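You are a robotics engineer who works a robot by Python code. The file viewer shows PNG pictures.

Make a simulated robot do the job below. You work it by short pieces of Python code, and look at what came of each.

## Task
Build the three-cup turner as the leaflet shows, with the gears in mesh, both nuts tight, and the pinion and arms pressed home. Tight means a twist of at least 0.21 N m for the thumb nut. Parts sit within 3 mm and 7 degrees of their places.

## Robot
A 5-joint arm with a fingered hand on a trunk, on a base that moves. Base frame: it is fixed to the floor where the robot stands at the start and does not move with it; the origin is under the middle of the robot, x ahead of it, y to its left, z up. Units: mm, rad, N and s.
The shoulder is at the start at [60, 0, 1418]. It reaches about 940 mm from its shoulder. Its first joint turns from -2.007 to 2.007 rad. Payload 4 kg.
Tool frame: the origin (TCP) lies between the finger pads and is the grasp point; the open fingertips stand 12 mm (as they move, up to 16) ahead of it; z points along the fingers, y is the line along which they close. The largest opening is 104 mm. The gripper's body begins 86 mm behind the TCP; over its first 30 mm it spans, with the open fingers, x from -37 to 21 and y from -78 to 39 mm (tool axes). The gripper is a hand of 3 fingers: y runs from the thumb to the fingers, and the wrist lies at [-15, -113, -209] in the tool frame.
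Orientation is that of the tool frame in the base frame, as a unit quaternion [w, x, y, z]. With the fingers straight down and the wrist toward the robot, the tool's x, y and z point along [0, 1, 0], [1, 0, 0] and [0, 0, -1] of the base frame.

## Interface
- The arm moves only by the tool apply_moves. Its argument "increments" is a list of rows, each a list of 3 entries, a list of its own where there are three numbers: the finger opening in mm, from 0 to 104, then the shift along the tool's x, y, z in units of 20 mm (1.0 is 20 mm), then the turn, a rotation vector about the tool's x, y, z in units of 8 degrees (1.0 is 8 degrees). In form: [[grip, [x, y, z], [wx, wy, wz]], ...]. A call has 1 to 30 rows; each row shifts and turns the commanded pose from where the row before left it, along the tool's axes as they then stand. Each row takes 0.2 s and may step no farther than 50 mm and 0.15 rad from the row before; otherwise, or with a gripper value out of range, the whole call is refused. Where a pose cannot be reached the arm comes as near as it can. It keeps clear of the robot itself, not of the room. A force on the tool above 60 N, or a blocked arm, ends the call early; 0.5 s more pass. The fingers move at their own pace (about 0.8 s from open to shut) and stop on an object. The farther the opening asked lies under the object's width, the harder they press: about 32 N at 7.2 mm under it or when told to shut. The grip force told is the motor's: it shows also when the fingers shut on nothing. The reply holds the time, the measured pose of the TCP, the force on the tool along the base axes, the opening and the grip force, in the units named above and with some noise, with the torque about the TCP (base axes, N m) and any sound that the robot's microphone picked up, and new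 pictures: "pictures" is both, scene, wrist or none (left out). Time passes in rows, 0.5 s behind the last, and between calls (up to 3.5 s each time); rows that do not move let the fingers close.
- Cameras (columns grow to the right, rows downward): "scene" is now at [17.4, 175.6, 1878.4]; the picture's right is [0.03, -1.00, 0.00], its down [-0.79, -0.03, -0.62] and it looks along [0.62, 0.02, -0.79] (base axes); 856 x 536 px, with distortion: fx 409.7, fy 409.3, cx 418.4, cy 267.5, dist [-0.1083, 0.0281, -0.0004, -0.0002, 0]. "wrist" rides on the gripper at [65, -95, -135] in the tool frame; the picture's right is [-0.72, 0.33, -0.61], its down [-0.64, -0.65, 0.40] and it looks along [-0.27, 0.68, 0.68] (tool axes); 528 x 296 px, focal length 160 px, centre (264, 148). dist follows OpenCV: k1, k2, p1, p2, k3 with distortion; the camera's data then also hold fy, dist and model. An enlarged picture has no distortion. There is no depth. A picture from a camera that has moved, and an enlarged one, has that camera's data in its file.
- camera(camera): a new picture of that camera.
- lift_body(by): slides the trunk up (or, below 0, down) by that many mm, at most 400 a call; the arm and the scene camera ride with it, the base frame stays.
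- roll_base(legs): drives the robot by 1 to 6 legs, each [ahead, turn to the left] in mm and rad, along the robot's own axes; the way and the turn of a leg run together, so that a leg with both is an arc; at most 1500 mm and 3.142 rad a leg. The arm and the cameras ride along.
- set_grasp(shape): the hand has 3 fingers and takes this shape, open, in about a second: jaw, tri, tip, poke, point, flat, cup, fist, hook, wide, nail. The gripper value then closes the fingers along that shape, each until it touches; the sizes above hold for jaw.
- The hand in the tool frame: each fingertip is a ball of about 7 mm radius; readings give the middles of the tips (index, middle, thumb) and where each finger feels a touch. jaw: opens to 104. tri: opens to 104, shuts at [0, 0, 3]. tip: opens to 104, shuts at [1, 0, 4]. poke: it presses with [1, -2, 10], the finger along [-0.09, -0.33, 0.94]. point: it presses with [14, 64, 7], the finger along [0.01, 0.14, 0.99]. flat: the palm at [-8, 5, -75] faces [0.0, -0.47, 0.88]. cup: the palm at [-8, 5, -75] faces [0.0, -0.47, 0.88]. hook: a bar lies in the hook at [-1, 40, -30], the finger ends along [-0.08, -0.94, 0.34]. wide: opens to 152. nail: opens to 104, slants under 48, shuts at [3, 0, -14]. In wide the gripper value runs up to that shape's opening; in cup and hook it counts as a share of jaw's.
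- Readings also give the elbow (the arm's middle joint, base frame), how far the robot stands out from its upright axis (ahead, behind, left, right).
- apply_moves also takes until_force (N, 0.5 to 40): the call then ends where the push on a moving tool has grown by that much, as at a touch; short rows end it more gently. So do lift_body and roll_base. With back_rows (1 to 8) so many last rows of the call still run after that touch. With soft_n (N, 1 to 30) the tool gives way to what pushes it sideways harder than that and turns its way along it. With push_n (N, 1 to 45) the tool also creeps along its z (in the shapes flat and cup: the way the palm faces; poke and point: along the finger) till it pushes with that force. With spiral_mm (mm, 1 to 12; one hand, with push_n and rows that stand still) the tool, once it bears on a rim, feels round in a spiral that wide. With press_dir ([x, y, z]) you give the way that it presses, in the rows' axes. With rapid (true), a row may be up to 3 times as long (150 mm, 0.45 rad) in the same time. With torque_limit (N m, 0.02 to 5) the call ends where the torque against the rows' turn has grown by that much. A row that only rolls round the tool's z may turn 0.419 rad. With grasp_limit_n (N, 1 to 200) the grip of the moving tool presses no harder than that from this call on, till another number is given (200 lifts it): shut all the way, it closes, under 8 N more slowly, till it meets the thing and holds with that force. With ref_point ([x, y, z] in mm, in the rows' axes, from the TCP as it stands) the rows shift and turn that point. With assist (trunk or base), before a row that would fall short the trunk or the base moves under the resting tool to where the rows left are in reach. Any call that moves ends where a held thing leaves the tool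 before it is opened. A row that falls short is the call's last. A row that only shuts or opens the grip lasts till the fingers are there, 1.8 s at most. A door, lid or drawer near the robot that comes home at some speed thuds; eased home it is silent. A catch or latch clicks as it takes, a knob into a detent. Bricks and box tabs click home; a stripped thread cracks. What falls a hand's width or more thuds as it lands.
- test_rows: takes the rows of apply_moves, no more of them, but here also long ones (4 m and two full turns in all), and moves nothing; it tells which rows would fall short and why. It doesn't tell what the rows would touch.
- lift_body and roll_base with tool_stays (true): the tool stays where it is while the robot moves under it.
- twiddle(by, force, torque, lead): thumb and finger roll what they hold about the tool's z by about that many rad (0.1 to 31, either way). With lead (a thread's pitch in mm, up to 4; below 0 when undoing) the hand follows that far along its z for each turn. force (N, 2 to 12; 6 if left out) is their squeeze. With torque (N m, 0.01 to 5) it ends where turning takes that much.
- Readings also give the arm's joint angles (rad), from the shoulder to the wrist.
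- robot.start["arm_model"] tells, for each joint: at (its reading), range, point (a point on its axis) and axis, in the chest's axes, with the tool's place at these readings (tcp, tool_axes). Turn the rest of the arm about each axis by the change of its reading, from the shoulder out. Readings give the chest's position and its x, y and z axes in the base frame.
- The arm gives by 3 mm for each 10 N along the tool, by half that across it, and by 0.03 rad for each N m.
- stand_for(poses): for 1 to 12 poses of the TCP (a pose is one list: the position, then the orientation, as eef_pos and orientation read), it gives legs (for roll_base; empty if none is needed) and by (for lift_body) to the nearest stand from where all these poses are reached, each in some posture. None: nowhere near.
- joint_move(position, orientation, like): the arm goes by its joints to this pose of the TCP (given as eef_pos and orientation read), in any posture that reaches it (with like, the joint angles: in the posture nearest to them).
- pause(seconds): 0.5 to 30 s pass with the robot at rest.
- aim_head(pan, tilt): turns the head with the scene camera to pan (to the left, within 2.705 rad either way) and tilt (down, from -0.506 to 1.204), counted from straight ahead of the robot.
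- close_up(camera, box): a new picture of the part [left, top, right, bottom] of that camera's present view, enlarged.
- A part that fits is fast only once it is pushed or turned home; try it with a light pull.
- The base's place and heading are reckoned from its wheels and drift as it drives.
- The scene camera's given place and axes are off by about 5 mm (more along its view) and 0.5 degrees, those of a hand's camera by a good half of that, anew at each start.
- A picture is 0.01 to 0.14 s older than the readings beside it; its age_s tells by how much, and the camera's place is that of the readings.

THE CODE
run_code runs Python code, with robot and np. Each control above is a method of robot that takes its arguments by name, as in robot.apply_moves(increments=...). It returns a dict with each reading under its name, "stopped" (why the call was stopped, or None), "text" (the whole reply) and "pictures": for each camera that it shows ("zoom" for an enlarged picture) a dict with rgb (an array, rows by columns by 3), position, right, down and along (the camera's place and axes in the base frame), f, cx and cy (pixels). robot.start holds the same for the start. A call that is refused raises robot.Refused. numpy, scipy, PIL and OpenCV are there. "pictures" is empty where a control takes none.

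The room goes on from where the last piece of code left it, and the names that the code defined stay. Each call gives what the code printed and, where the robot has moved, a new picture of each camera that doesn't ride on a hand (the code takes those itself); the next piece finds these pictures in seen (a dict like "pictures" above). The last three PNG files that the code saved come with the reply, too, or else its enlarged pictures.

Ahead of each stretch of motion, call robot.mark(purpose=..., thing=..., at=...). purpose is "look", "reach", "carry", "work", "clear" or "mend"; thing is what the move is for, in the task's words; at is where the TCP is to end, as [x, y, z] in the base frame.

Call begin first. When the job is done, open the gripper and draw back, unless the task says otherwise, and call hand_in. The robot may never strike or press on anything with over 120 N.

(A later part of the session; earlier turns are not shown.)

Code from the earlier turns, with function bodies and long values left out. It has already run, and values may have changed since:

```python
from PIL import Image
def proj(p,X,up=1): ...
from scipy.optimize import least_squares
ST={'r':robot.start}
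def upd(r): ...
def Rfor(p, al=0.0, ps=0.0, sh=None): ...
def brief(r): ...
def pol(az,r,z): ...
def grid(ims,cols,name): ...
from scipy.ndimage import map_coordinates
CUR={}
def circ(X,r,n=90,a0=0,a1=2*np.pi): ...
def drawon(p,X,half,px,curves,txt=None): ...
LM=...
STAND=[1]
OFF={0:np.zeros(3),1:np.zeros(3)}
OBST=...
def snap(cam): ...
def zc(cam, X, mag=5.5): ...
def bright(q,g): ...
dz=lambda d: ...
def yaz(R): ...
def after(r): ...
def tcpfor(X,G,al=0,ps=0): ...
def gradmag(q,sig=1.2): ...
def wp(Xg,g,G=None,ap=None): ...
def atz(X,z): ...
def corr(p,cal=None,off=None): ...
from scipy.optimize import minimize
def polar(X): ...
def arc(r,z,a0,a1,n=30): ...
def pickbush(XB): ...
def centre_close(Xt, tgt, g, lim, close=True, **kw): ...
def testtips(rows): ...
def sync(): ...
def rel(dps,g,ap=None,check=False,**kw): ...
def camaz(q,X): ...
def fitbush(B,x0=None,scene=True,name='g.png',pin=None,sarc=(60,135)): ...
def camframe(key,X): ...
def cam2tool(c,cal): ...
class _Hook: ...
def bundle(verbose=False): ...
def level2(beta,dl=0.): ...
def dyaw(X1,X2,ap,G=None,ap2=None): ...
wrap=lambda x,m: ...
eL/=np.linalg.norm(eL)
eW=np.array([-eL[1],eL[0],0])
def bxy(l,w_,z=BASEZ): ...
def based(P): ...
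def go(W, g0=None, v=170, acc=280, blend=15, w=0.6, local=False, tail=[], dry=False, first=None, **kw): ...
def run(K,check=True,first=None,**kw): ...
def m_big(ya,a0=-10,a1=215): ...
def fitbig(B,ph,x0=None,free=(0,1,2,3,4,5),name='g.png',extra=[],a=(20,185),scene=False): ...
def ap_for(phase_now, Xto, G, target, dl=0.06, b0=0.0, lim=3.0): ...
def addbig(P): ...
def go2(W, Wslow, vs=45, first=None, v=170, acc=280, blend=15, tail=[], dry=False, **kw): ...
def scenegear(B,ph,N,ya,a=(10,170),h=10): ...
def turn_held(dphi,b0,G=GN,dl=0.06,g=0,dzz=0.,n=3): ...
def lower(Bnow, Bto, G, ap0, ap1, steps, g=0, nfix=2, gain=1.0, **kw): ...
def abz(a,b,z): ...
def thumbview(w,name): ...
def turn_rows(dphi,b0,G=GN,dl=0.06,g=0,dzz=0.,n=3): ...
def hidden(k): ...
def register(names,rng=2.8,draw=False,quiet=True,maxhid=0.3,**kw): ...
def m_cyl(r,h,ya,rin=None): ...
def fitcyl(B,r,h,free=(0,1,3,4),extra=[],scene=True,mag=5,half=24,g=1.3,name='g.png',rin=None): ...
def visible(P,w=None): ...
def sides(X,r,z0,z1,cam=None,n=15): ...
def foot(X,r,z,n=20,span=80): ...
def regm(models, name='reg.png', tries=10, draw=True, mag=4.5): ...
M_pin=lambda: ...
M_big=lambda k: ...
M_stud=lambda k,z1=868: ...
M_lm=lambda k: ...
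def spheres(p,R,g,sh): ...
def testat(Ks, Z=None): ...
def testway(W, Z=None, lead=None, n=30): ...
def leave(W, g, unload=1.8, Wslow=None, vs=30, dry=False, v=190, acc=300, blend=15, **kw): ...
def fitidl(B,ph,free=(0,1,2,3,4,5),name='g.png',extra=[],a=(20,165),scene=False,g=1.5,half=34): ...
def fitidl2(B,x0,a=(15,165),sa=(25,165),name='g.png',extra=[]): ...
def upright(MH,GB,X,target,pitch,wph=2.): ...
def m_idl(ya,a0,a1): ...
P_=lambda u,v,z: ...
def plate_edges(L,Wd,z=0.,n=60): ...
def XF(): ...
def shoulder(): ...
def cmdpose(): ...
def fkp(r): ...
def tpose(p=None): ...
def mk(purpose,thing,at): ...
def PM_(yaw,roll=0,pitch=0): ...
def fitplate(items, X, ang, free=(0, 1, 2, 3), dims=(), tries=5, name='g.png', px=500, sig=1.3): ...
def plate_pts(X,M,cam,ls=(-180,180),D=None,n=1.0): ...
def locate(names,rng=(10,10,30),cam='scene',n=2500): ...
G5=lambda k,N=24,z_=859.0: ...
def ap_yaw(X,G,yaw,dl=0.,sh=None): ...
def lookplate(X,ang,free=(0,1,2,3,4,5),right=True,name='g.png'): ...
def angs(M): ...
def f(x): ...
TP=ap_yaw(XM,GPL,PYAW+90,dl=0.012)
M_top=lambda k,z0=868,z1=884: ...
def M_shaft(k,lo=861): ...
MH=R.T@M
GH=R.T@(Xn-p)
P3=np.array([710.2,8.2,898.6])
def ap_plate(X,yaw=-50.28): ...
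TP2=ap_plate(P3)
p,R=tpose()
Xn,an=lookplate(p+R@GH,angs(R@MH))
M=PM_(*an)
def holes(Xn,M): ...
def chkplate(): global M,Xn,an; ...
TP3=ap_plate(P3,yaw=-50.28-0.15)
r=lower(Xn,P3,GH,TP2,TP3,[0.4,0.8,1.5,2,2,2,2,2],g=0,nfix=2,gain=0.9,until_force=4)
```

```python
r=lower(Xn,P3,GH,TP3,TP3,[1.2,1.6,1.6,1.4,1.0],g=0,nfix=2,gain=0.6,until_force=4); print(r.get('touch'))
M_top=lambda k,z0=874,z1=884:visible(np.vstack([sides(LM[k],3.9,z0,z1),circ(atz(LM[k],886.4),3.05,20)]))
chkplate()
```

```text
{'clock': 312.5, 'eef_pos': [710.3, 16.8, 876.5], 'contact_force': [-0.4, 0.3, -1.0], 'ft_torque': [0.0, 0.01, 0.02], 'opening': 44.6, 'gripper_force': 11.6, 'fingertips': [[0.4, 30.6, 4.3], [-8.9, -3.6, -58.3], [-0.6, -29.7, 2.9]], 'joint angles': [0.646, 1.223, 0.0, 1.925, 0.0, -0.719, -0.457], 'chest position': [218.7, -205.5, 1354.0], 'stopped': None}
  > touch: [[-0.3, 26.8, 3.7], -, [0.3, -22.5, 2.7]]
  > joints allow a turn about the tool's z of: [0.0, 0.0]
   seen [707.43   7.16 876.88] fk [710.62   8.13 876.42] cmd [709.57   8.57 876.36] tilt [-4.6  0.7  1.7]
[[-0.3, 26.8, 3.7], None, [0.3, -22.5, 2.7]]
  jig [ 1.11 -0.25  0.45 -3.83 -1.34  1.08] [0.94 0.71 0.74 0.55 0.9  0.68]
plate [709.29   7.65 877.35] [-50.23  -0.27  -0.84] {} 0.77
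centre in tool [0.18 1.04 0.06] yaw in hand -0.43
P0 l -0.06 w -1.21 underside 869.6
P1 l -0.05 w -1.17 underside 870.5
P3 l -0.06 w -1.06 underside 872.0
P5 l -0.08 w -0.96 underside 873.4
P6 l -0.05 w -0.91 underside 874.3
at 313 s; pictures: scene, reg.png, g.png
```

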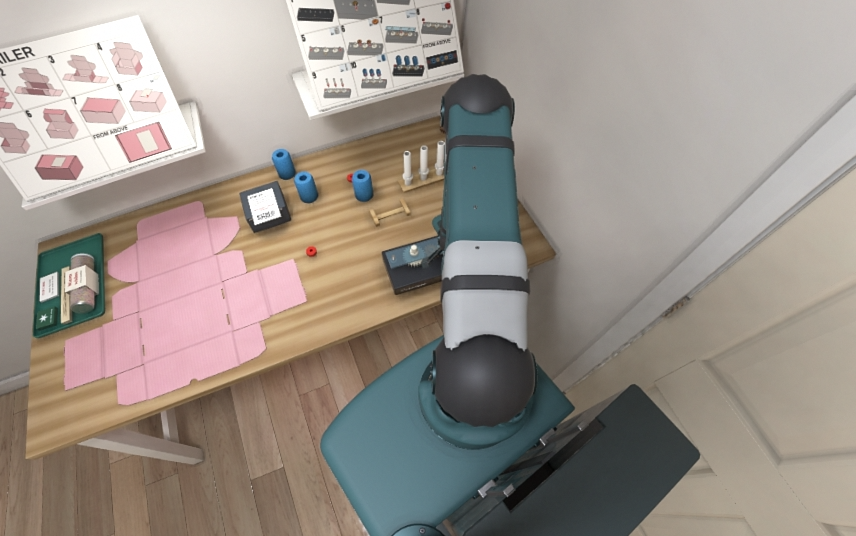

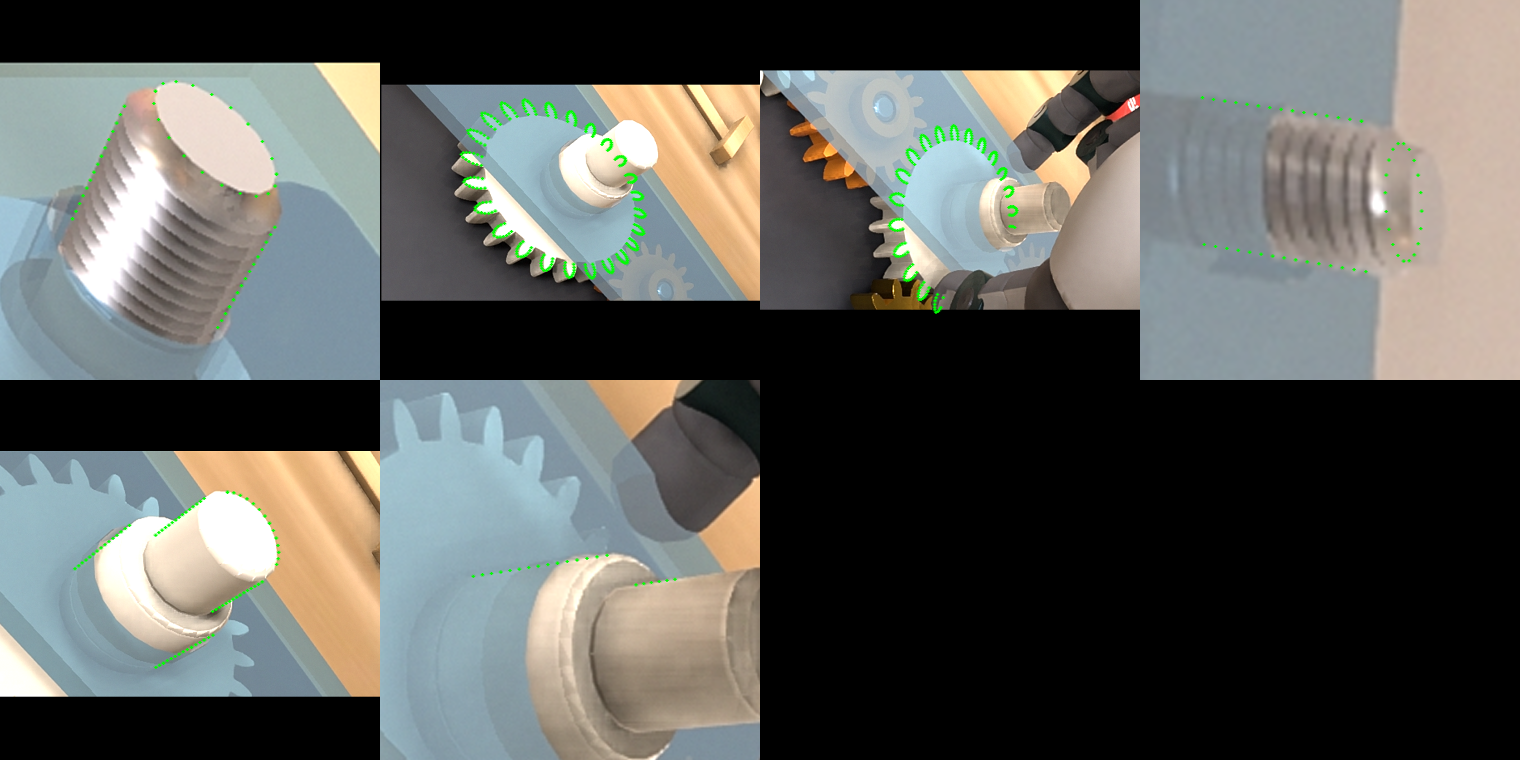

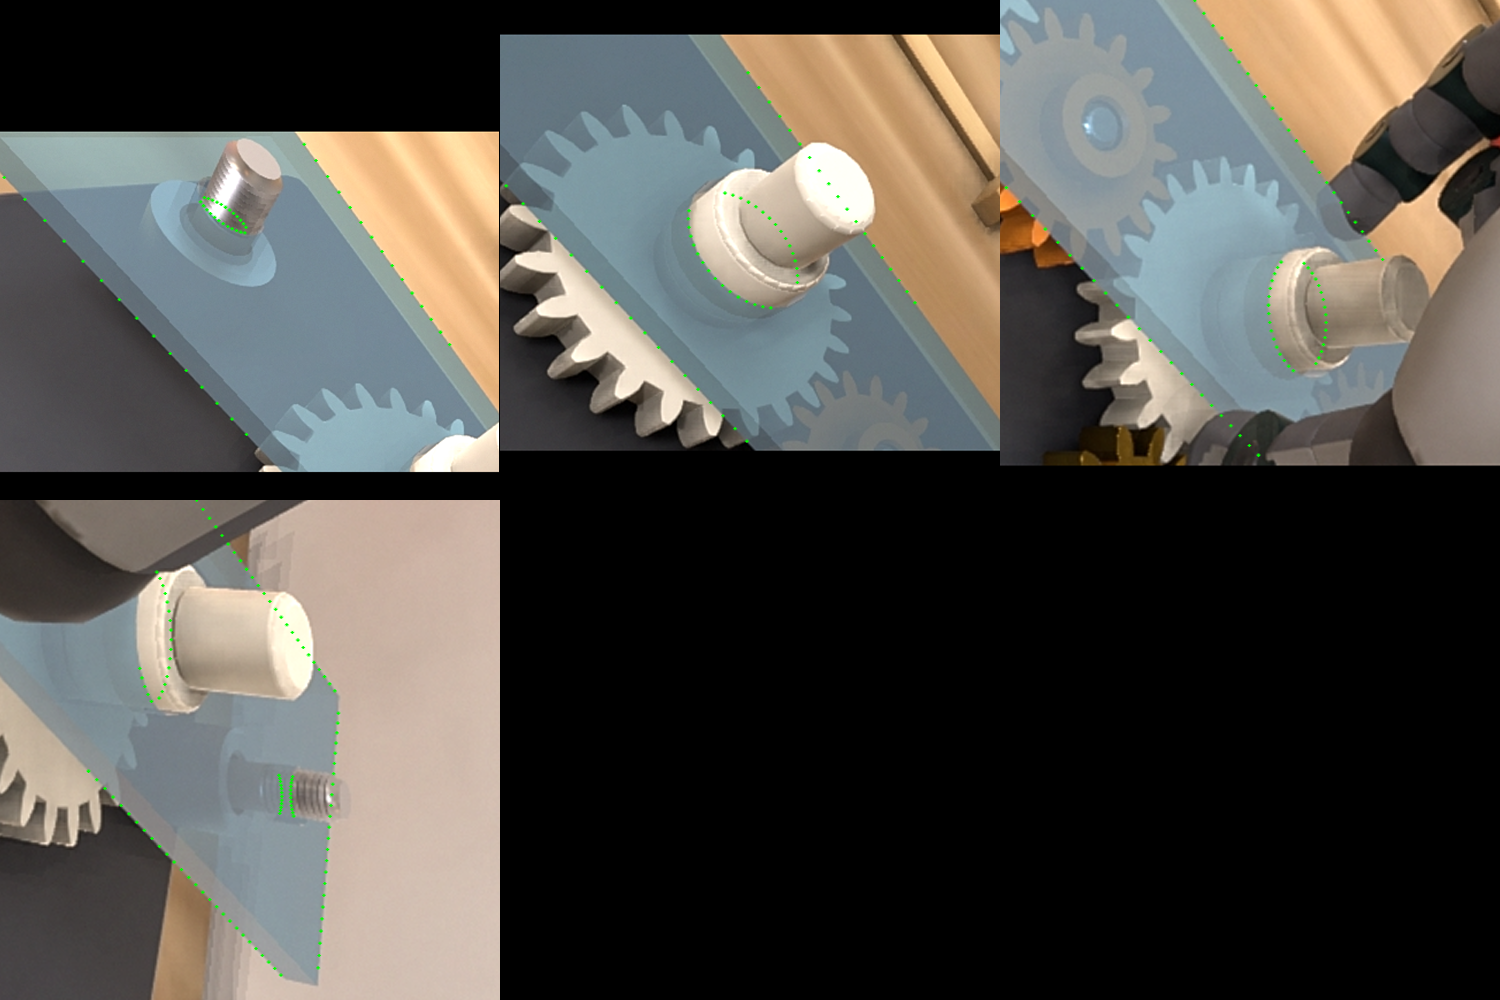

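```python
r=rel([[0.2,0.2,-1.0],[0,0,-0.9],[0,0,0]],[0,0,62],until_force=4); print(r.get('touch'))
regm([M_top('P0'),M_big('P1'),M_big('P3'),M_top('P6'),M_shaft('P1'),M_shaft('P3')])
Xn,an=lookplate(atz(P3,872.3),(-50.28,0,0)); M=PM_(*an); holes(Xn,M)
```

```text
{'clock': 314.2, 'eef_pos': [712.6, 21.0, 874.8], 'contact_force': [6.7, 7.0, 1.2], 'ft_torque': [0.07, -0.04, -0.02], 'opening': 62.0, 'gripper_force': 0.1, 'fingertips': [[-0.3, 38.5, 4.4], [-8.9, -3.8, -48.5], [0.5, -34.5, 3.6]], 'joint angles': [0.644, 1.229, 0.0, 1.913, 0.0, -0.717, -0.456], 'chest position': [218.3, -204.7, 1354.8], 'stopped': "stopped in row 3: the force on the tool changed by as much as was asked; the commanded pose now lies on the row's line, as far along as the tool got"}
  > touch: [-, -, [3.8, -39.8, 7.5]]
  > joints allow a turn about the tool's z of: [0.0, 0.0]
  > stopped in row 3: the force on the tool changed by as much as was asked; the commanded pose now lies on the row's line, as far along as the tool got
   seen [711.48   9.24 877.43] fk [712.75  10.95 875.55] cmd [710.02   8.86 874.42] tilt [ 0.5 -6.7  2.8]
[None, None, [3.8, -39.8, 7.5]]
  jig [ 0.9   0.8  -0.97 -3.81 -0.36  0.  ] [0.94 0.69 0.74 0.62 0.89 0.87]
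plate [709.93   8.81 873.82] [-50.31  -4.56  -0.23] {} 0.78
centre in tool [ 1.45 -2.69  2.4 ] yaw in hand -0.53
P0 l -0.62 w -0.21 underside 867.8
P1 l -0.61 w -0.23 underside 868.0
P3 l -0.60 w -0.23 underside 868.4
P5 l -0.61 w -0.23 underside 868.8
P6 l -0.58 w -0.25 underside 869.1
at 314 s; pictures: scene, reg.png, g.png
```

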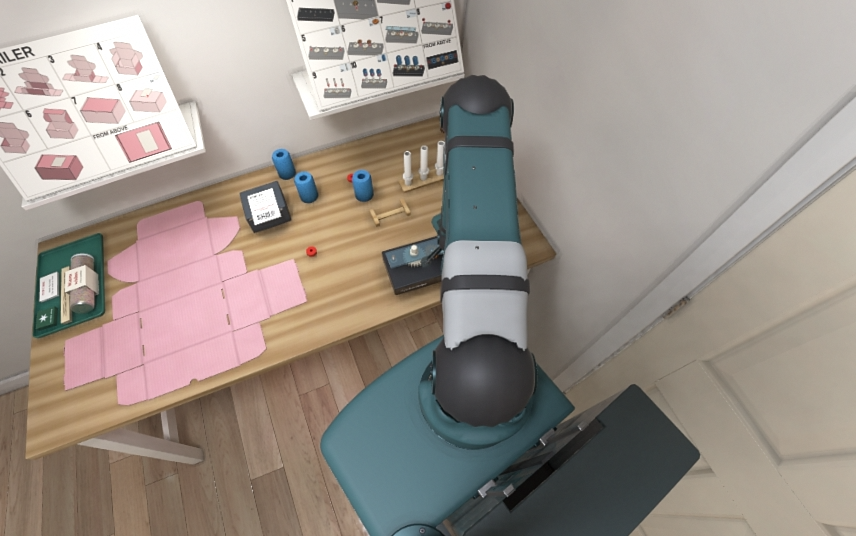

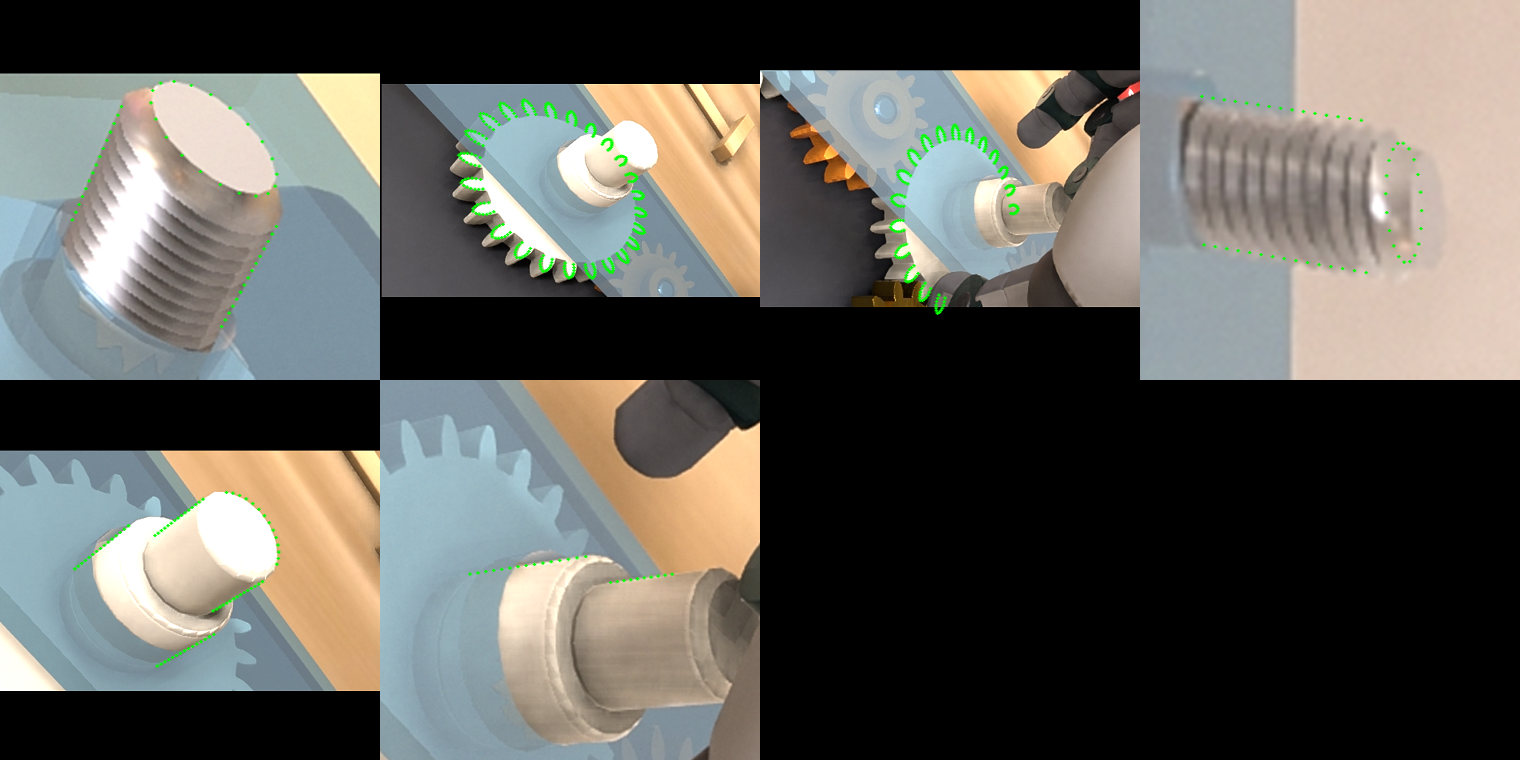

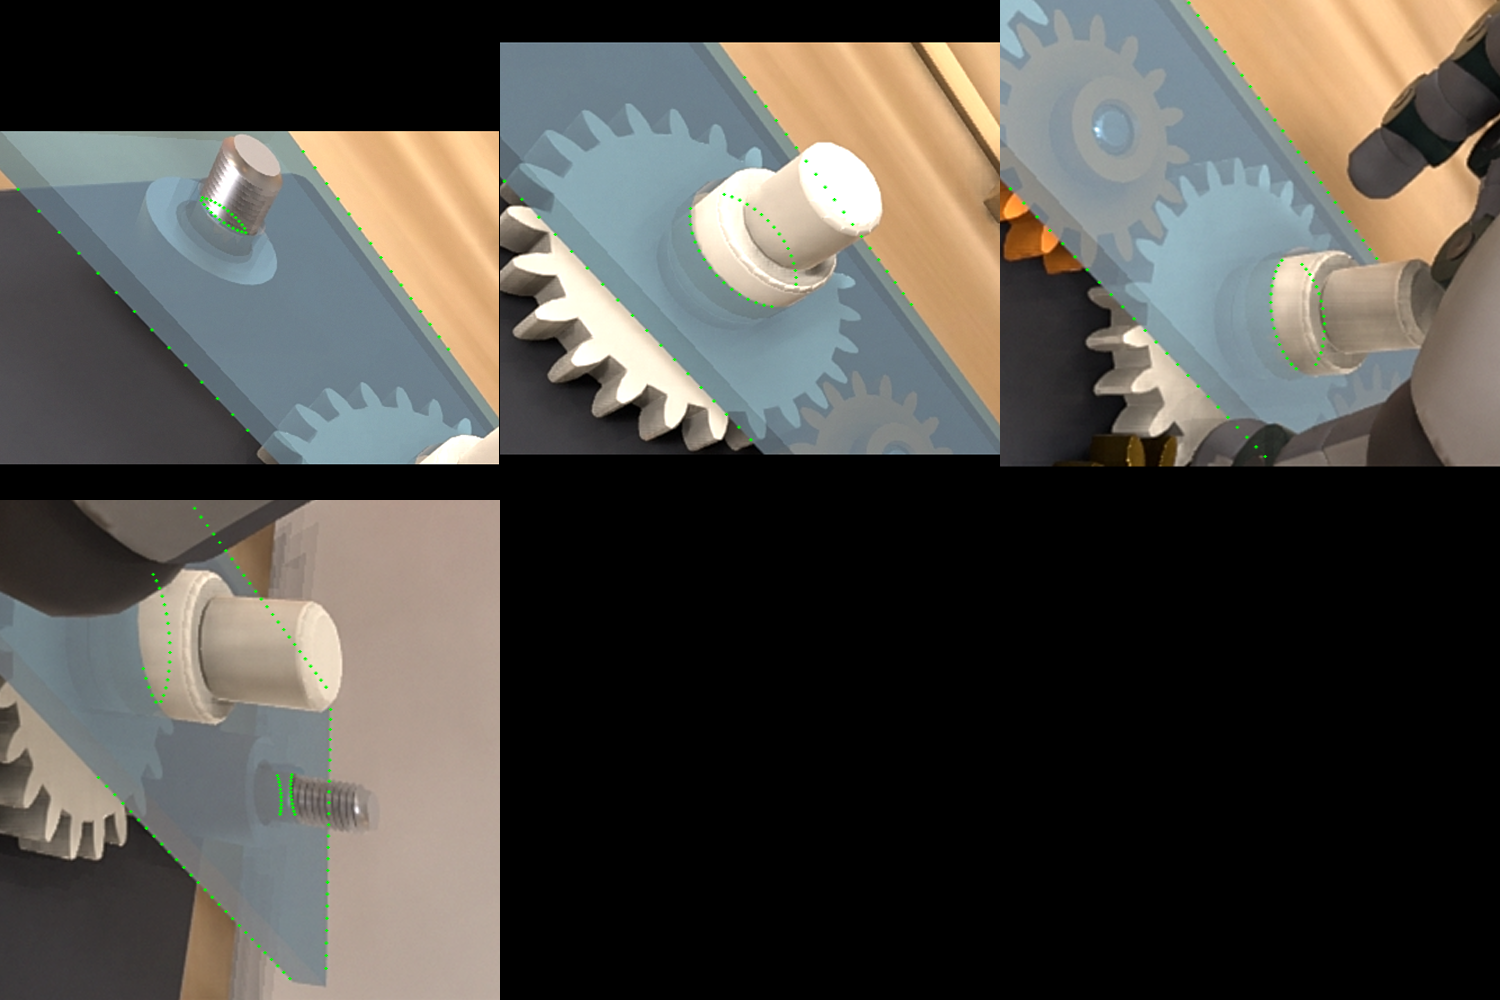

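```python
OBST['plate']=lambda P:np.linalg.norm(np.maximum(np.abs(np.c_[(P[:,:2]-LM['P3'][:2])@eL[:2],(P[:,:2]-LM['P3'][:2])@eW[:2],P[:,2]-869.5])-[173,25,2.7],0),axis=1)
hd=ST['r']['robot x, y, heading'][2]+OFF[4][2]/1000; EH=np.array([np.cos(hd),np.sin(hd),0])
pc,Rc=sync(); pre=atz(LM['nutB'],868)-190*EH; print(pre,polar(pre))
mk('clear','plate',pc+dz(48))
r=rel([[0,0,2],[0,0,3],[0,0,4],[0,0,6]],62); print(r.get('touch'))
regm([M_top('P0'),M_big('P1'),M_big('P3'),M_top('P6'),M_shaft('P1'),M_shaft('P3'),M_pin()])
Xn,an=lookplate(atz(P3,872.3),(-50.28,0,0)); M=PM_(*an); holes(Xn,M)
```

```text
[475.733 218.768 868.   ] (np.float64(58.2967537196474), np.float64(437.20192475268647))
{'clock': 315.5, 'eef_pos': [710.6, 15.9, 891.3], 'contact_force': [-0.4, 0.0, 0.3], 'ft_torque': [-0.02, 0.01, 0.01], 'opening': 65.8, 'gripper_force': 0.1, 'fingertips': [[-0.3, 38.5, 4.4], [-8.9, -3.8, -48.5], [0.7, -40.1, 2.7]], 'joint angles': [0.648, 1.185, 0.0, 1.951, 0.0, -0.705, -0.457], 'chest position': [218.0, -205.6, 1354.0], 'stopped': None}
  > joints allow a turn about the tool's z of: [0.0, 0.0]
   seen [710.43   5.99 891.24] fk [710.82   7.37 889.33] cmd [709.42   8.47 890.24] tilt [-3.8 -0.6  2.9]
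None
  jig [-0.52  0.48 -0.5   2.18 -0.86 -0.45] [0.9  0.75 0.76 0.59 0.91 0.74 1.  ]
plate [710.06   8.6  872.39] [-50.35   0.32  -0.  ] {} 0.82
centre in tool [ 6.71  1.23 17.09] yaw in hand -0.42
P0 l -0.39 w 0.38 underside 867.0
P1 l -0.38 w 0.30 underside 867.0
P3 l -0.37 w 0.20 underside 867.0
P5 l -0.38 w 0.09 underside 867.0
P6 l -0.35 w 0.01 underside 867.0
at 316 s; pictures: scene, reg.png, g.png
```

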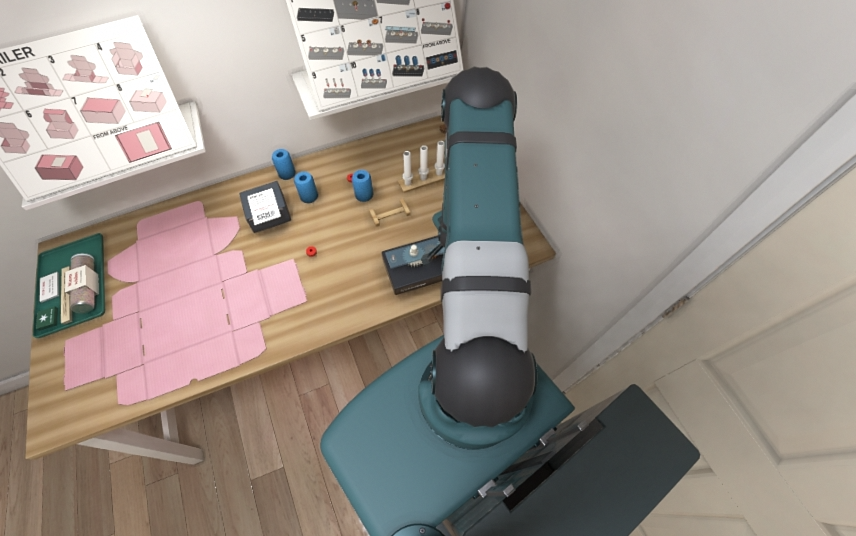

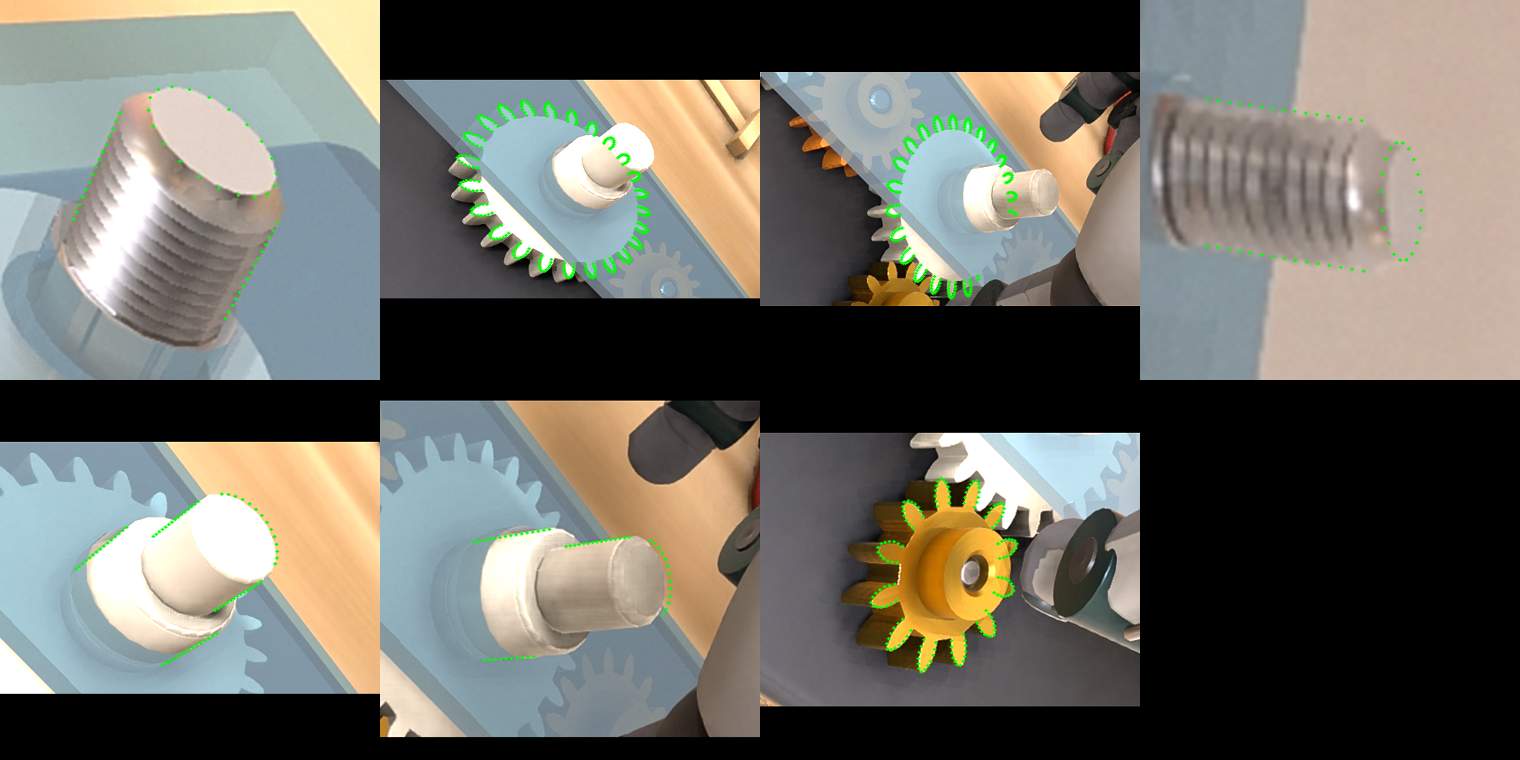

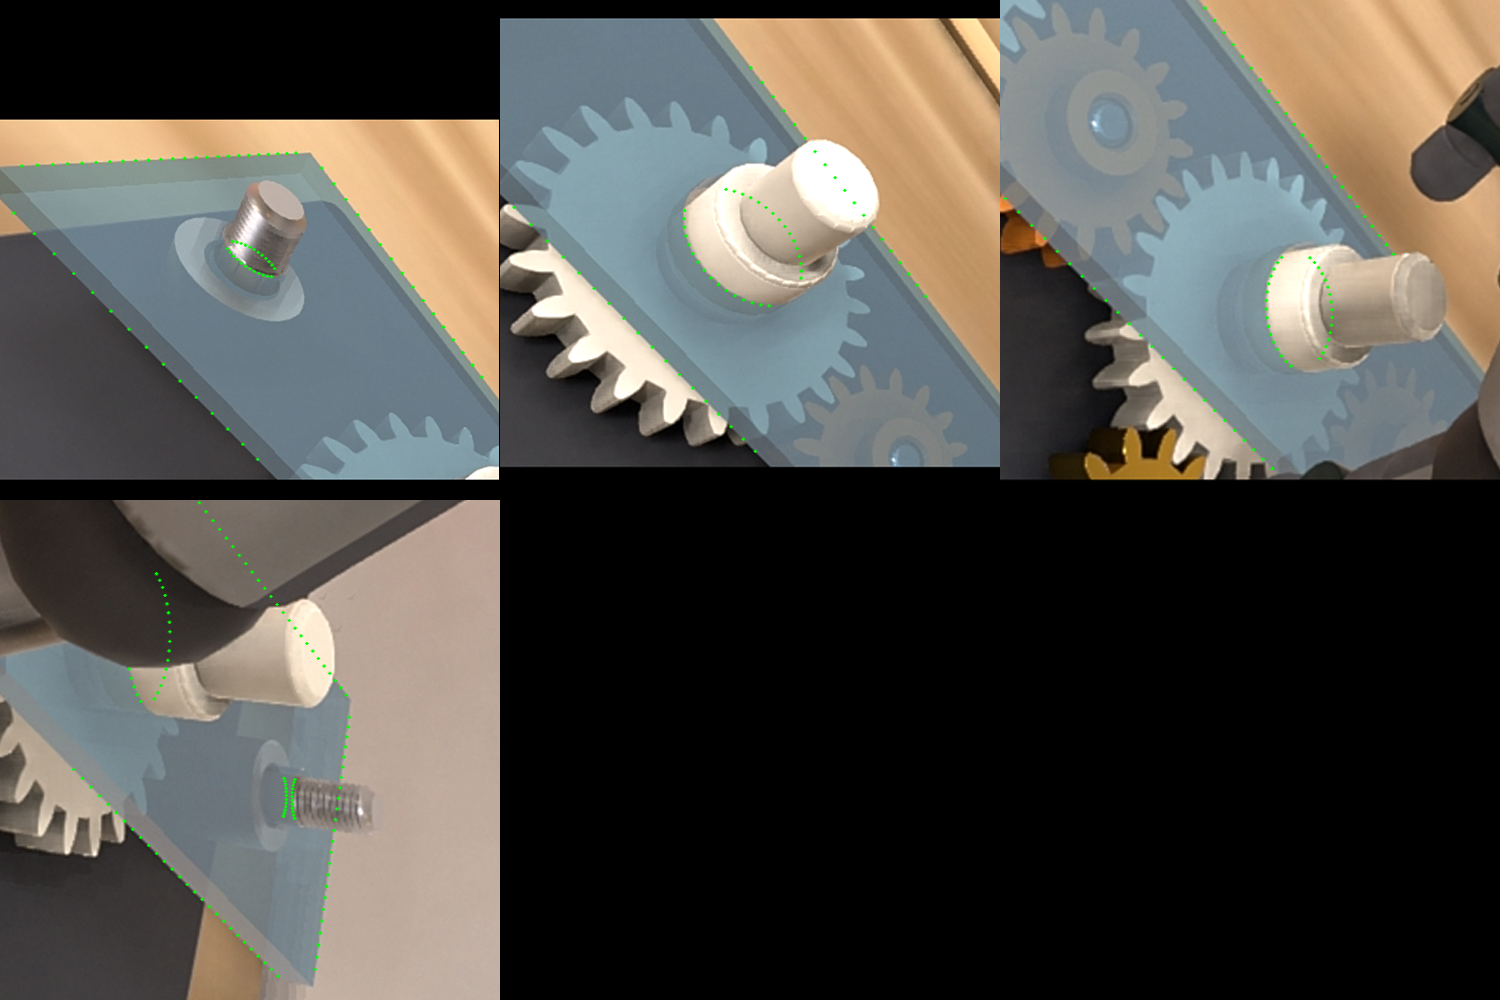

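```python
TV=(0.,0.); pc,Rc=sync()
mk('reach','thumb nut',atz(LM['nutB'],810))
W=[list(pc+dz(34))+list(TP3)+[62],list(pol(32,468,928))+[TP3[0]*0.6,TP3[1]*0.6,58],list(pol(46,448,905))+[TP3[0]*0.2,TP3[1]*0.2,52],list(pre)+[0,0,48]]
r=go(W,v=190,acc=300,blend=18); TL=TV
snap('scene')
zs_=[zc('scene',X_,5.5) for X_ in (atz(LM['P3'],872),atz(LM['P6'],872),LM['nutA'])]
grid([Image.fromarray(z_['rgb']) for z_ in zs_ if z_ is not None],2,'g.png')
```

```text
14 ({'P0': (30.6, 7, 0), 'pinion': (15.8, 0, 15), 'base': (37.5, 0, 15), 'gP3': (21.6, 0, 0), 'gP1': (28.6, 5, 15), 'iP2': (44.5, 0, 15), 'iP4': (43.5, 0, 15), 'plate': (16.1, 0, 15)}, 408, 447)
{'clock': 318.7, 'eef_pos': [473.5, 222.3, 867.0], 'contact_force': [0.6, 0.2, 0.0], 'ft_torque': [0.0, 0.03, 0.02], 'opening': 47.5, 'gripper_force': 0.1, 'fingertips': [[-0.4, 31.7, 3.6], [-9.2, -3.9, -47.3], [-0.3, -32.4, 3.2]], 'joint angles': [0.005, 1.229, 0.0, 2.04, 0.0, -0.773, 0.002], 'chest position': [218.0, -205.1, 1354.0], 'stopped': None}
  > joints allow a turn about the tool's z of: [0.0, 0.0]
   seen [475.49 217.59 867.99] fk [476.51 218.53 866.86] cmd [475.73 218.77 868.  ] tilt [ 1.3 -0.3 -2.8]
Traceback (most recent call last):
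  File "code211", line 7, in <module>
    grid([Image.fromarray(z_['rgb']) for z_ in zs_ if z_ is not None],2,'g.png')
    ~~~~^^^^^^^^^^^^^^^^^^^^^^^^^^^^^^^^^^^^^^^^^^^^^^^^^^^^^^^^^^^^^^^^^^^^^^^^
  File "code17", line 12, in grid
    h=max(i.shape[0] for i in ims); w=max(i.shape[1] for i in ims); rows=(len(ims)+cols-1)//cols
  File "code17", line 12, in <genexpr>
    h=max(i.shape[0] for i in ims); w=max(i.shape[1] for i in ims); rows=(len(ims)+cols-1)//cols
          ^^^^^^^
AttributeError: 'Image' object has no attribute 'shape'. Did you mean: 'save'?
at 319 s; pictures: scene, 1975_zoom.png, 1976_zoom.png, 1977_zoom.png
```

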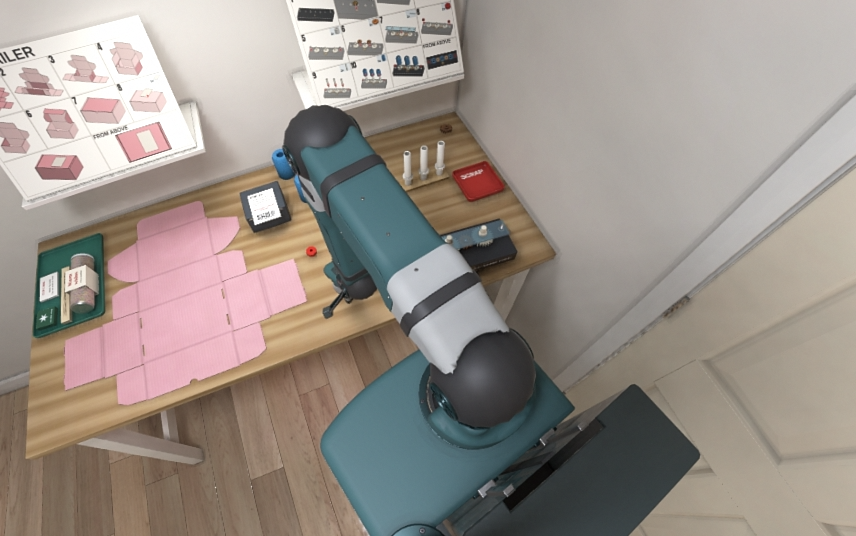

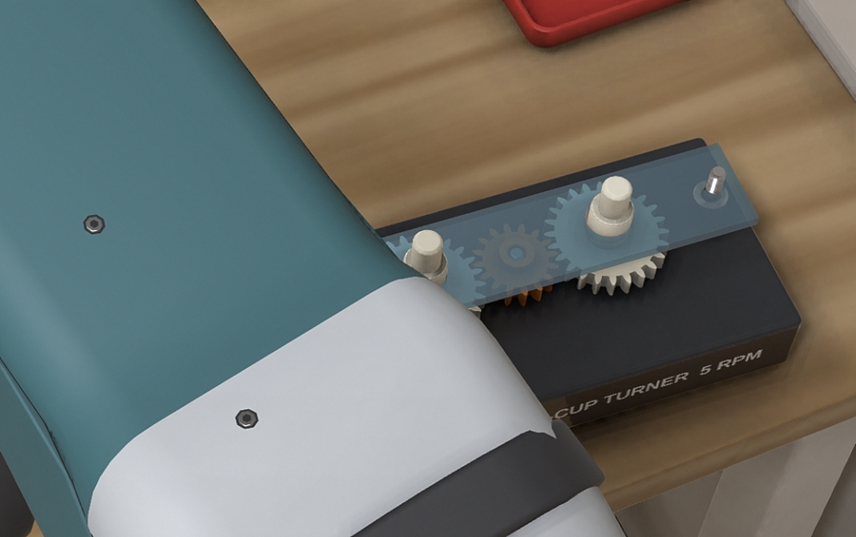

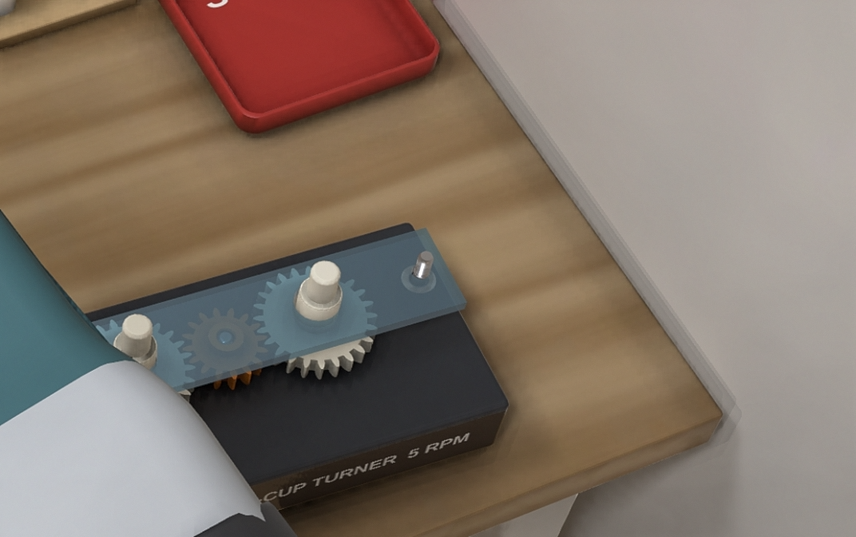

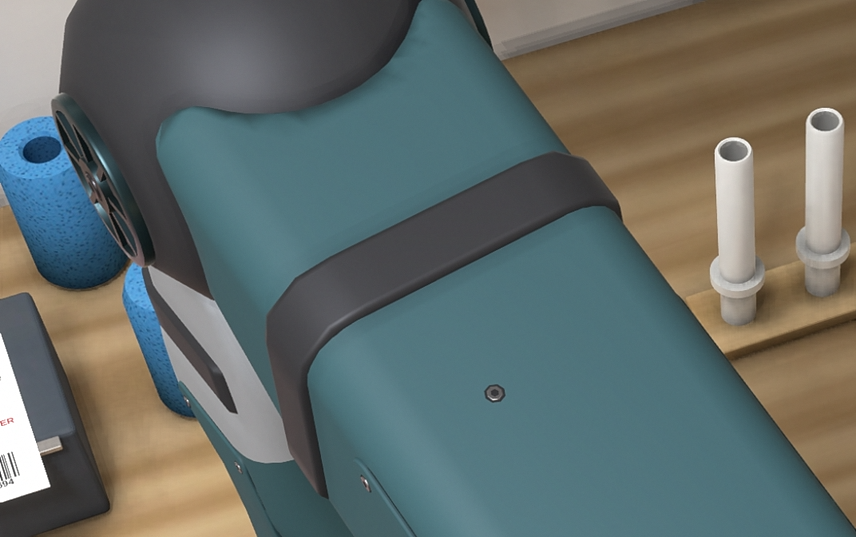

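```python
r=upd(robot.roll_base(legs=[[187,0]])); STAND[0]=5; OFF[5]=OFF[4].copy(); after(r); brief(r); print(r['robot x, y, heading'])
snap('scene'); snap('wrist')
M6=circ(atz(LM['P6'],886.4),3.05,20)
locate(['arm1','arm2','arm3',G5('P5'),M6,'foam1'],rng=(10,10,20))
print(shoulder(),tpose()[0],sync()[0])
z=zc('wrist',LM['nutB'],5.5); Image.fromarray(z['rgb']).resize((1056,592)).save('w.png')
```

```text
{'clock': 320.4, 'eef_pos': [575.0, 378.8, 868.9], 'contact_force': [0.3, 0.5, -0.2], 'ft_torque': [0.02, -0.01, 0.02], 'opening': 47.5, 'gripper_force': 0.0, 'fingertips': [[-0.4, 31.7, 3.6], [-9.2, -3.9, -47.3], [-0.3, -32.4, 3.2]], 'joint angles': [0.003, 1.229, 0.0, 2.04, 0.0, -0.773, 0.002], 'chest position': [317.8, -48.3, 1354.1], 'stopped': None}
[320.2, -46.1, 1.005]
stand 5 [  1.27  -5.89 -22.54] [1.4  1.27 1.37 0.99 1.02 0.73]
[ 349.166    2.077 1354.166] [581.18  374.147 867.758] [582.306 374.532 867.588]
at 320 s; pictures: scene, loc.png, w.png
```

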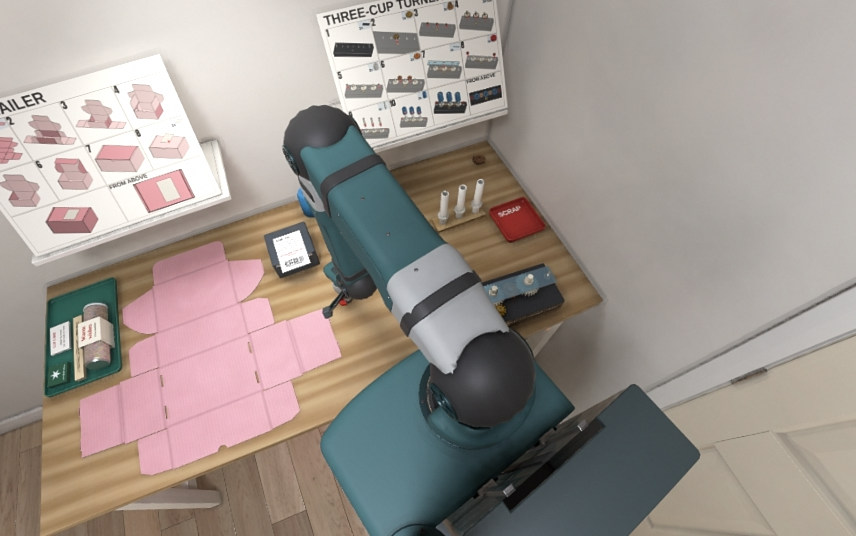

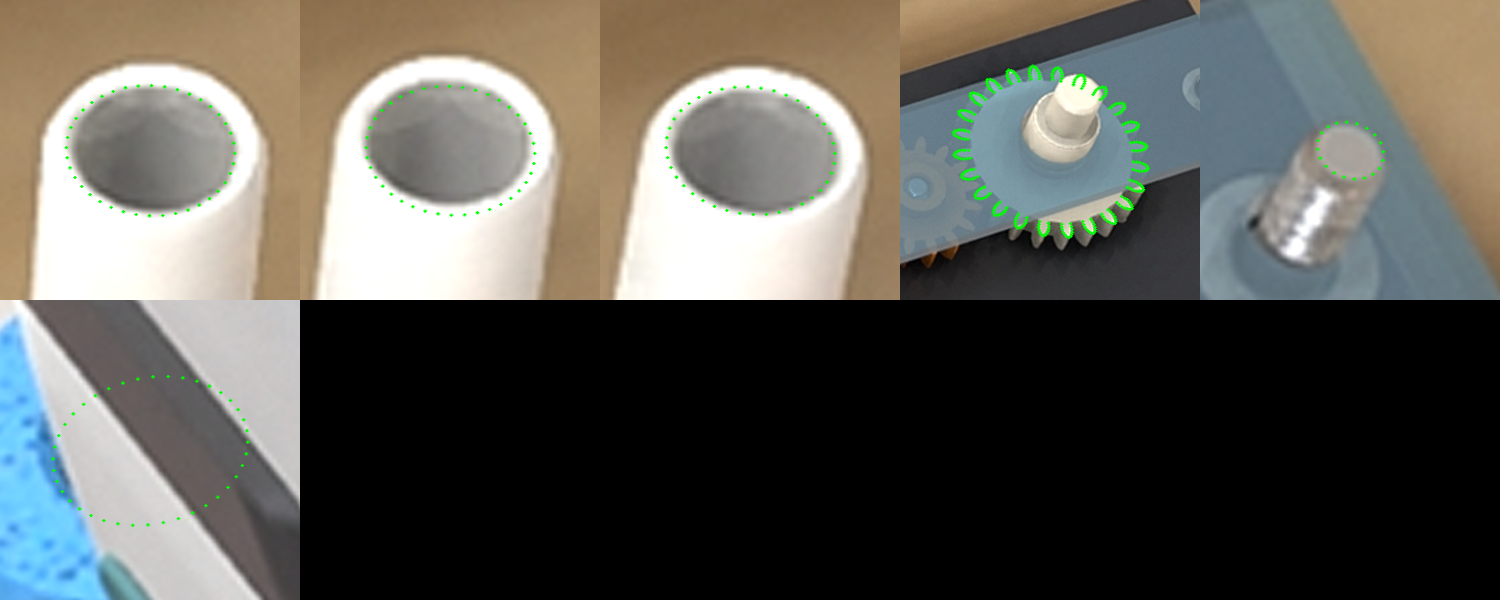

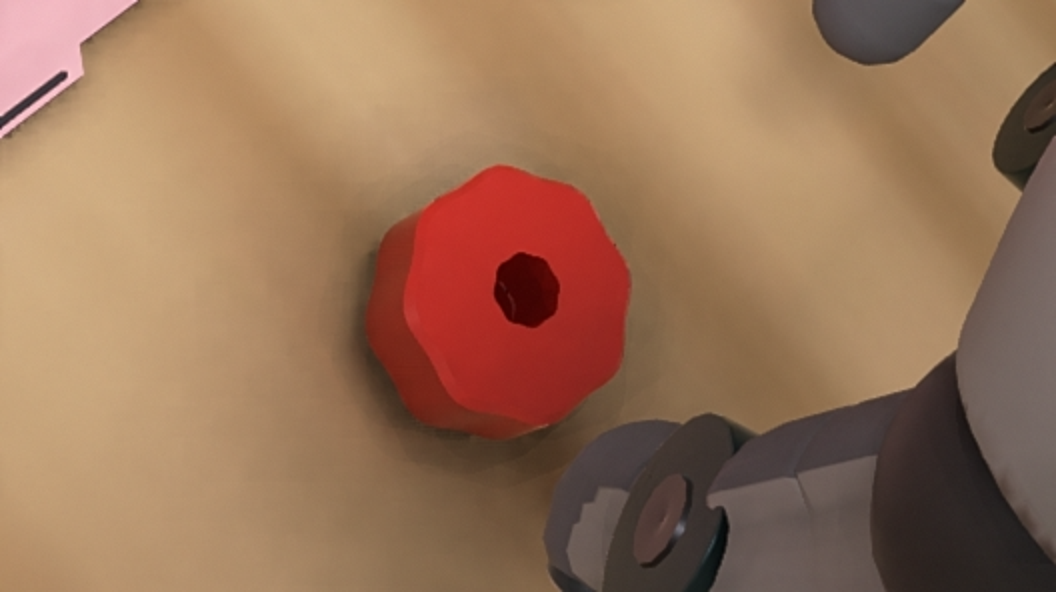

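```python
locate(['arm1','arm2','arm3',G5('P5'),M6],rng=(3,3,6),n=600)
regm([M_lm('nutB'),M_lm('foam2'),M_lm('foam1'),M_lm('foam3'),M_lm('nutA')])
Image.fromarray(CUR['wrist']['rgb']).resize((1056,592)).save('w.png')
```

```text
stand 5 [  1.21  -5.97 -22.22] [1.39 1.3  1.37 0.98 1.02]
  jig [ 0.45 -0.73  0.03  0.27 -0.85 -0.16] [1.43 0.85]
at 320 s; pictures: loc.png, reg.png, w.png
```

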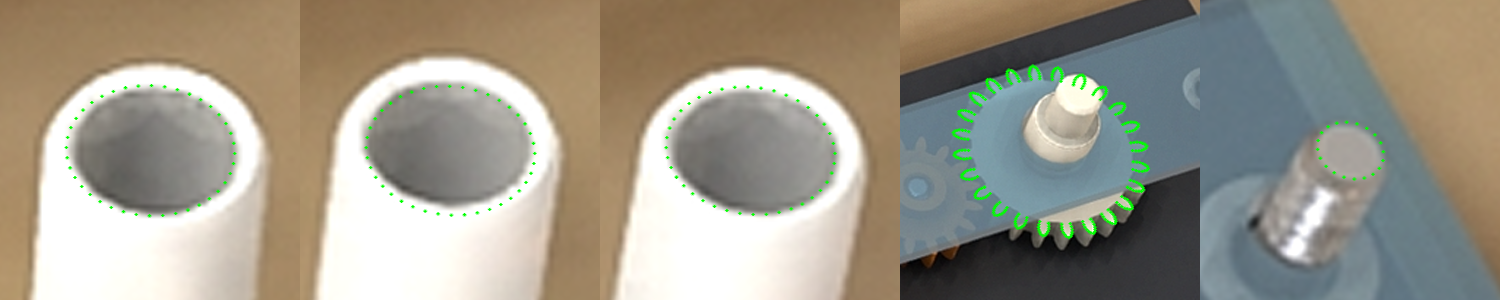

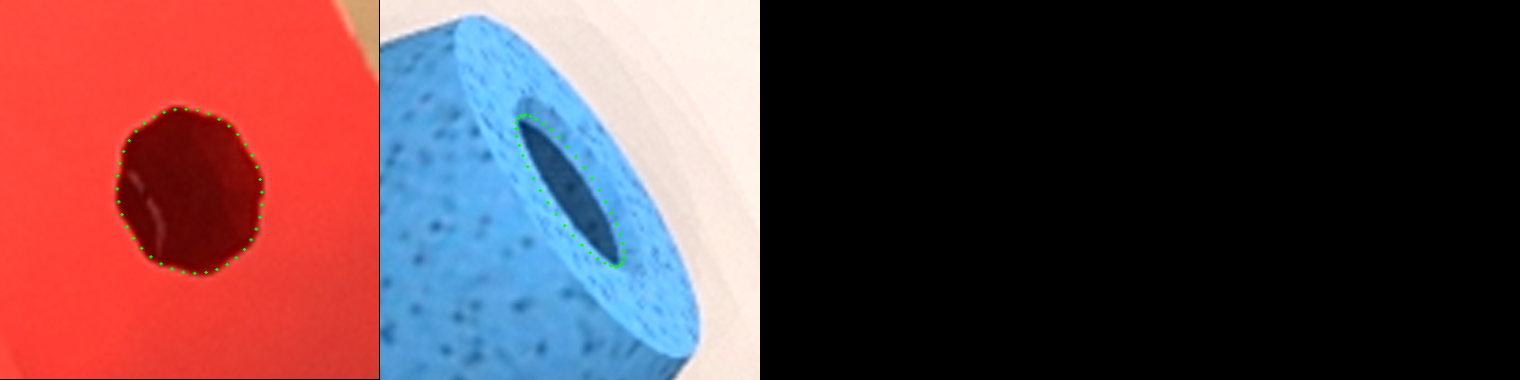

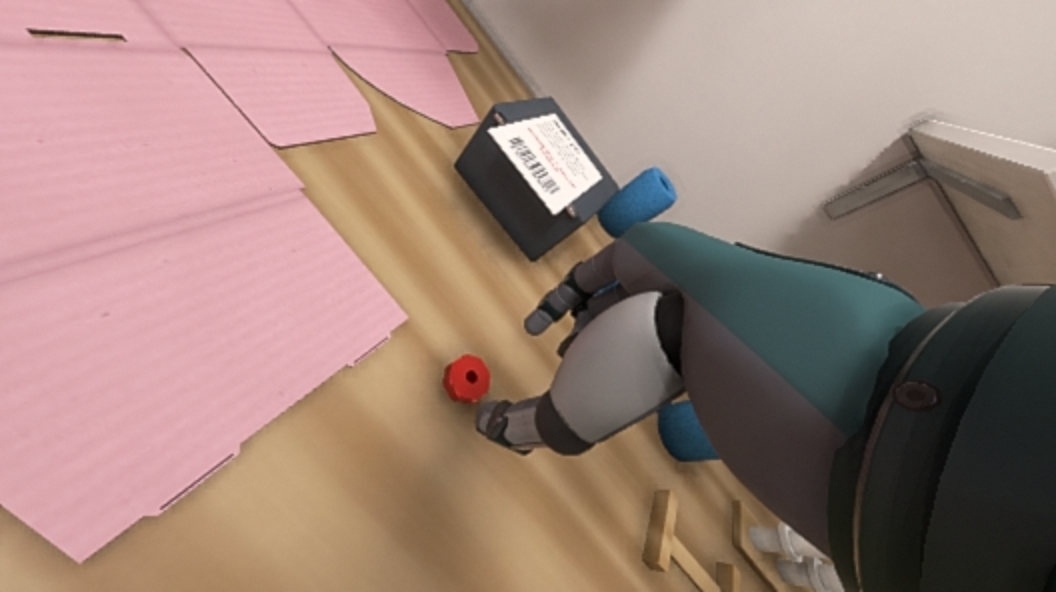

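```python
q=corr(zc('wrist',LM['nutB']-[0,0,5],5.5)); G=gradmag(q,1.3); G=np.minimum(G/np.percentile(G,97),1.5); ca=camaz(q,LM['nutB'])
def lob(R0,A,ph,z,a0=0,a1=360,n=96):
    t=np.radians(np.linspace(a0,a1,n)); r_=R0+A*np.cos(8*(t-np.radians(ph))); return np.c_[r_*np.cos(t),r_*np.sin(t),0*t+z]
def nutm(y): return np.vstack([lob(y[0],y[1],y[2],y[3],ca+85,ca+275,70),lob(y[0],y[1],y[2],y[4],ca-70,ca+70,50)])+LM['nutB']
def f(y):
    uv=proj(q,nutm(y)); return -map_coordinates(G,[uv[:,1],uv[:,0]],order=1).mean()
rs=np.random.RandomState(0); C=np.c_[rs.uniform(13.5,16.5,3000),rs.uniform(0.2,0.9,3000),rs.uniform(0,45,3000),rs.uniform(-1,0,3000),rs.uniform(-19,-10,3000)]
C=C[np.argsort([f(c) for c in C])[:8]]; res=sorted([minimize(f,c,method='Nelder-Mead') for c in C],key=lambda s:s.fun)
for s_ in res[:4]: print(s_.x.round(2),round(s_.fun,3))
y=res[0].x; print('pinch yaw now',yaz(tpose()[1]),'at nut',yaz(Rfor(LM['nutB'])))
grid([drawon(bright(q,1.3),LM['nutB']-[0,0,5],24,700,[(nutm(y),(0,255,0)),(lob(y[0],y[1],y[2],y[3])+LM['nutB'],(255,255,0))])],1,'g.png')
```

```text
[ 14.86   0.47   9.5   -1.15 -10.94] -1.029
[ 14.86   0.47   9.5   -1.15 -10.94] -1.029
[ 14.86   0.47   9.5   -1.15 -10.94] -1.029
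[ 14.86   0.47   9.5   -1.15 -10.94] -1.029
pinch yaw now 55.943306318267965 at nut 56.428950642027786
at 320 s; pictures: g.png
```

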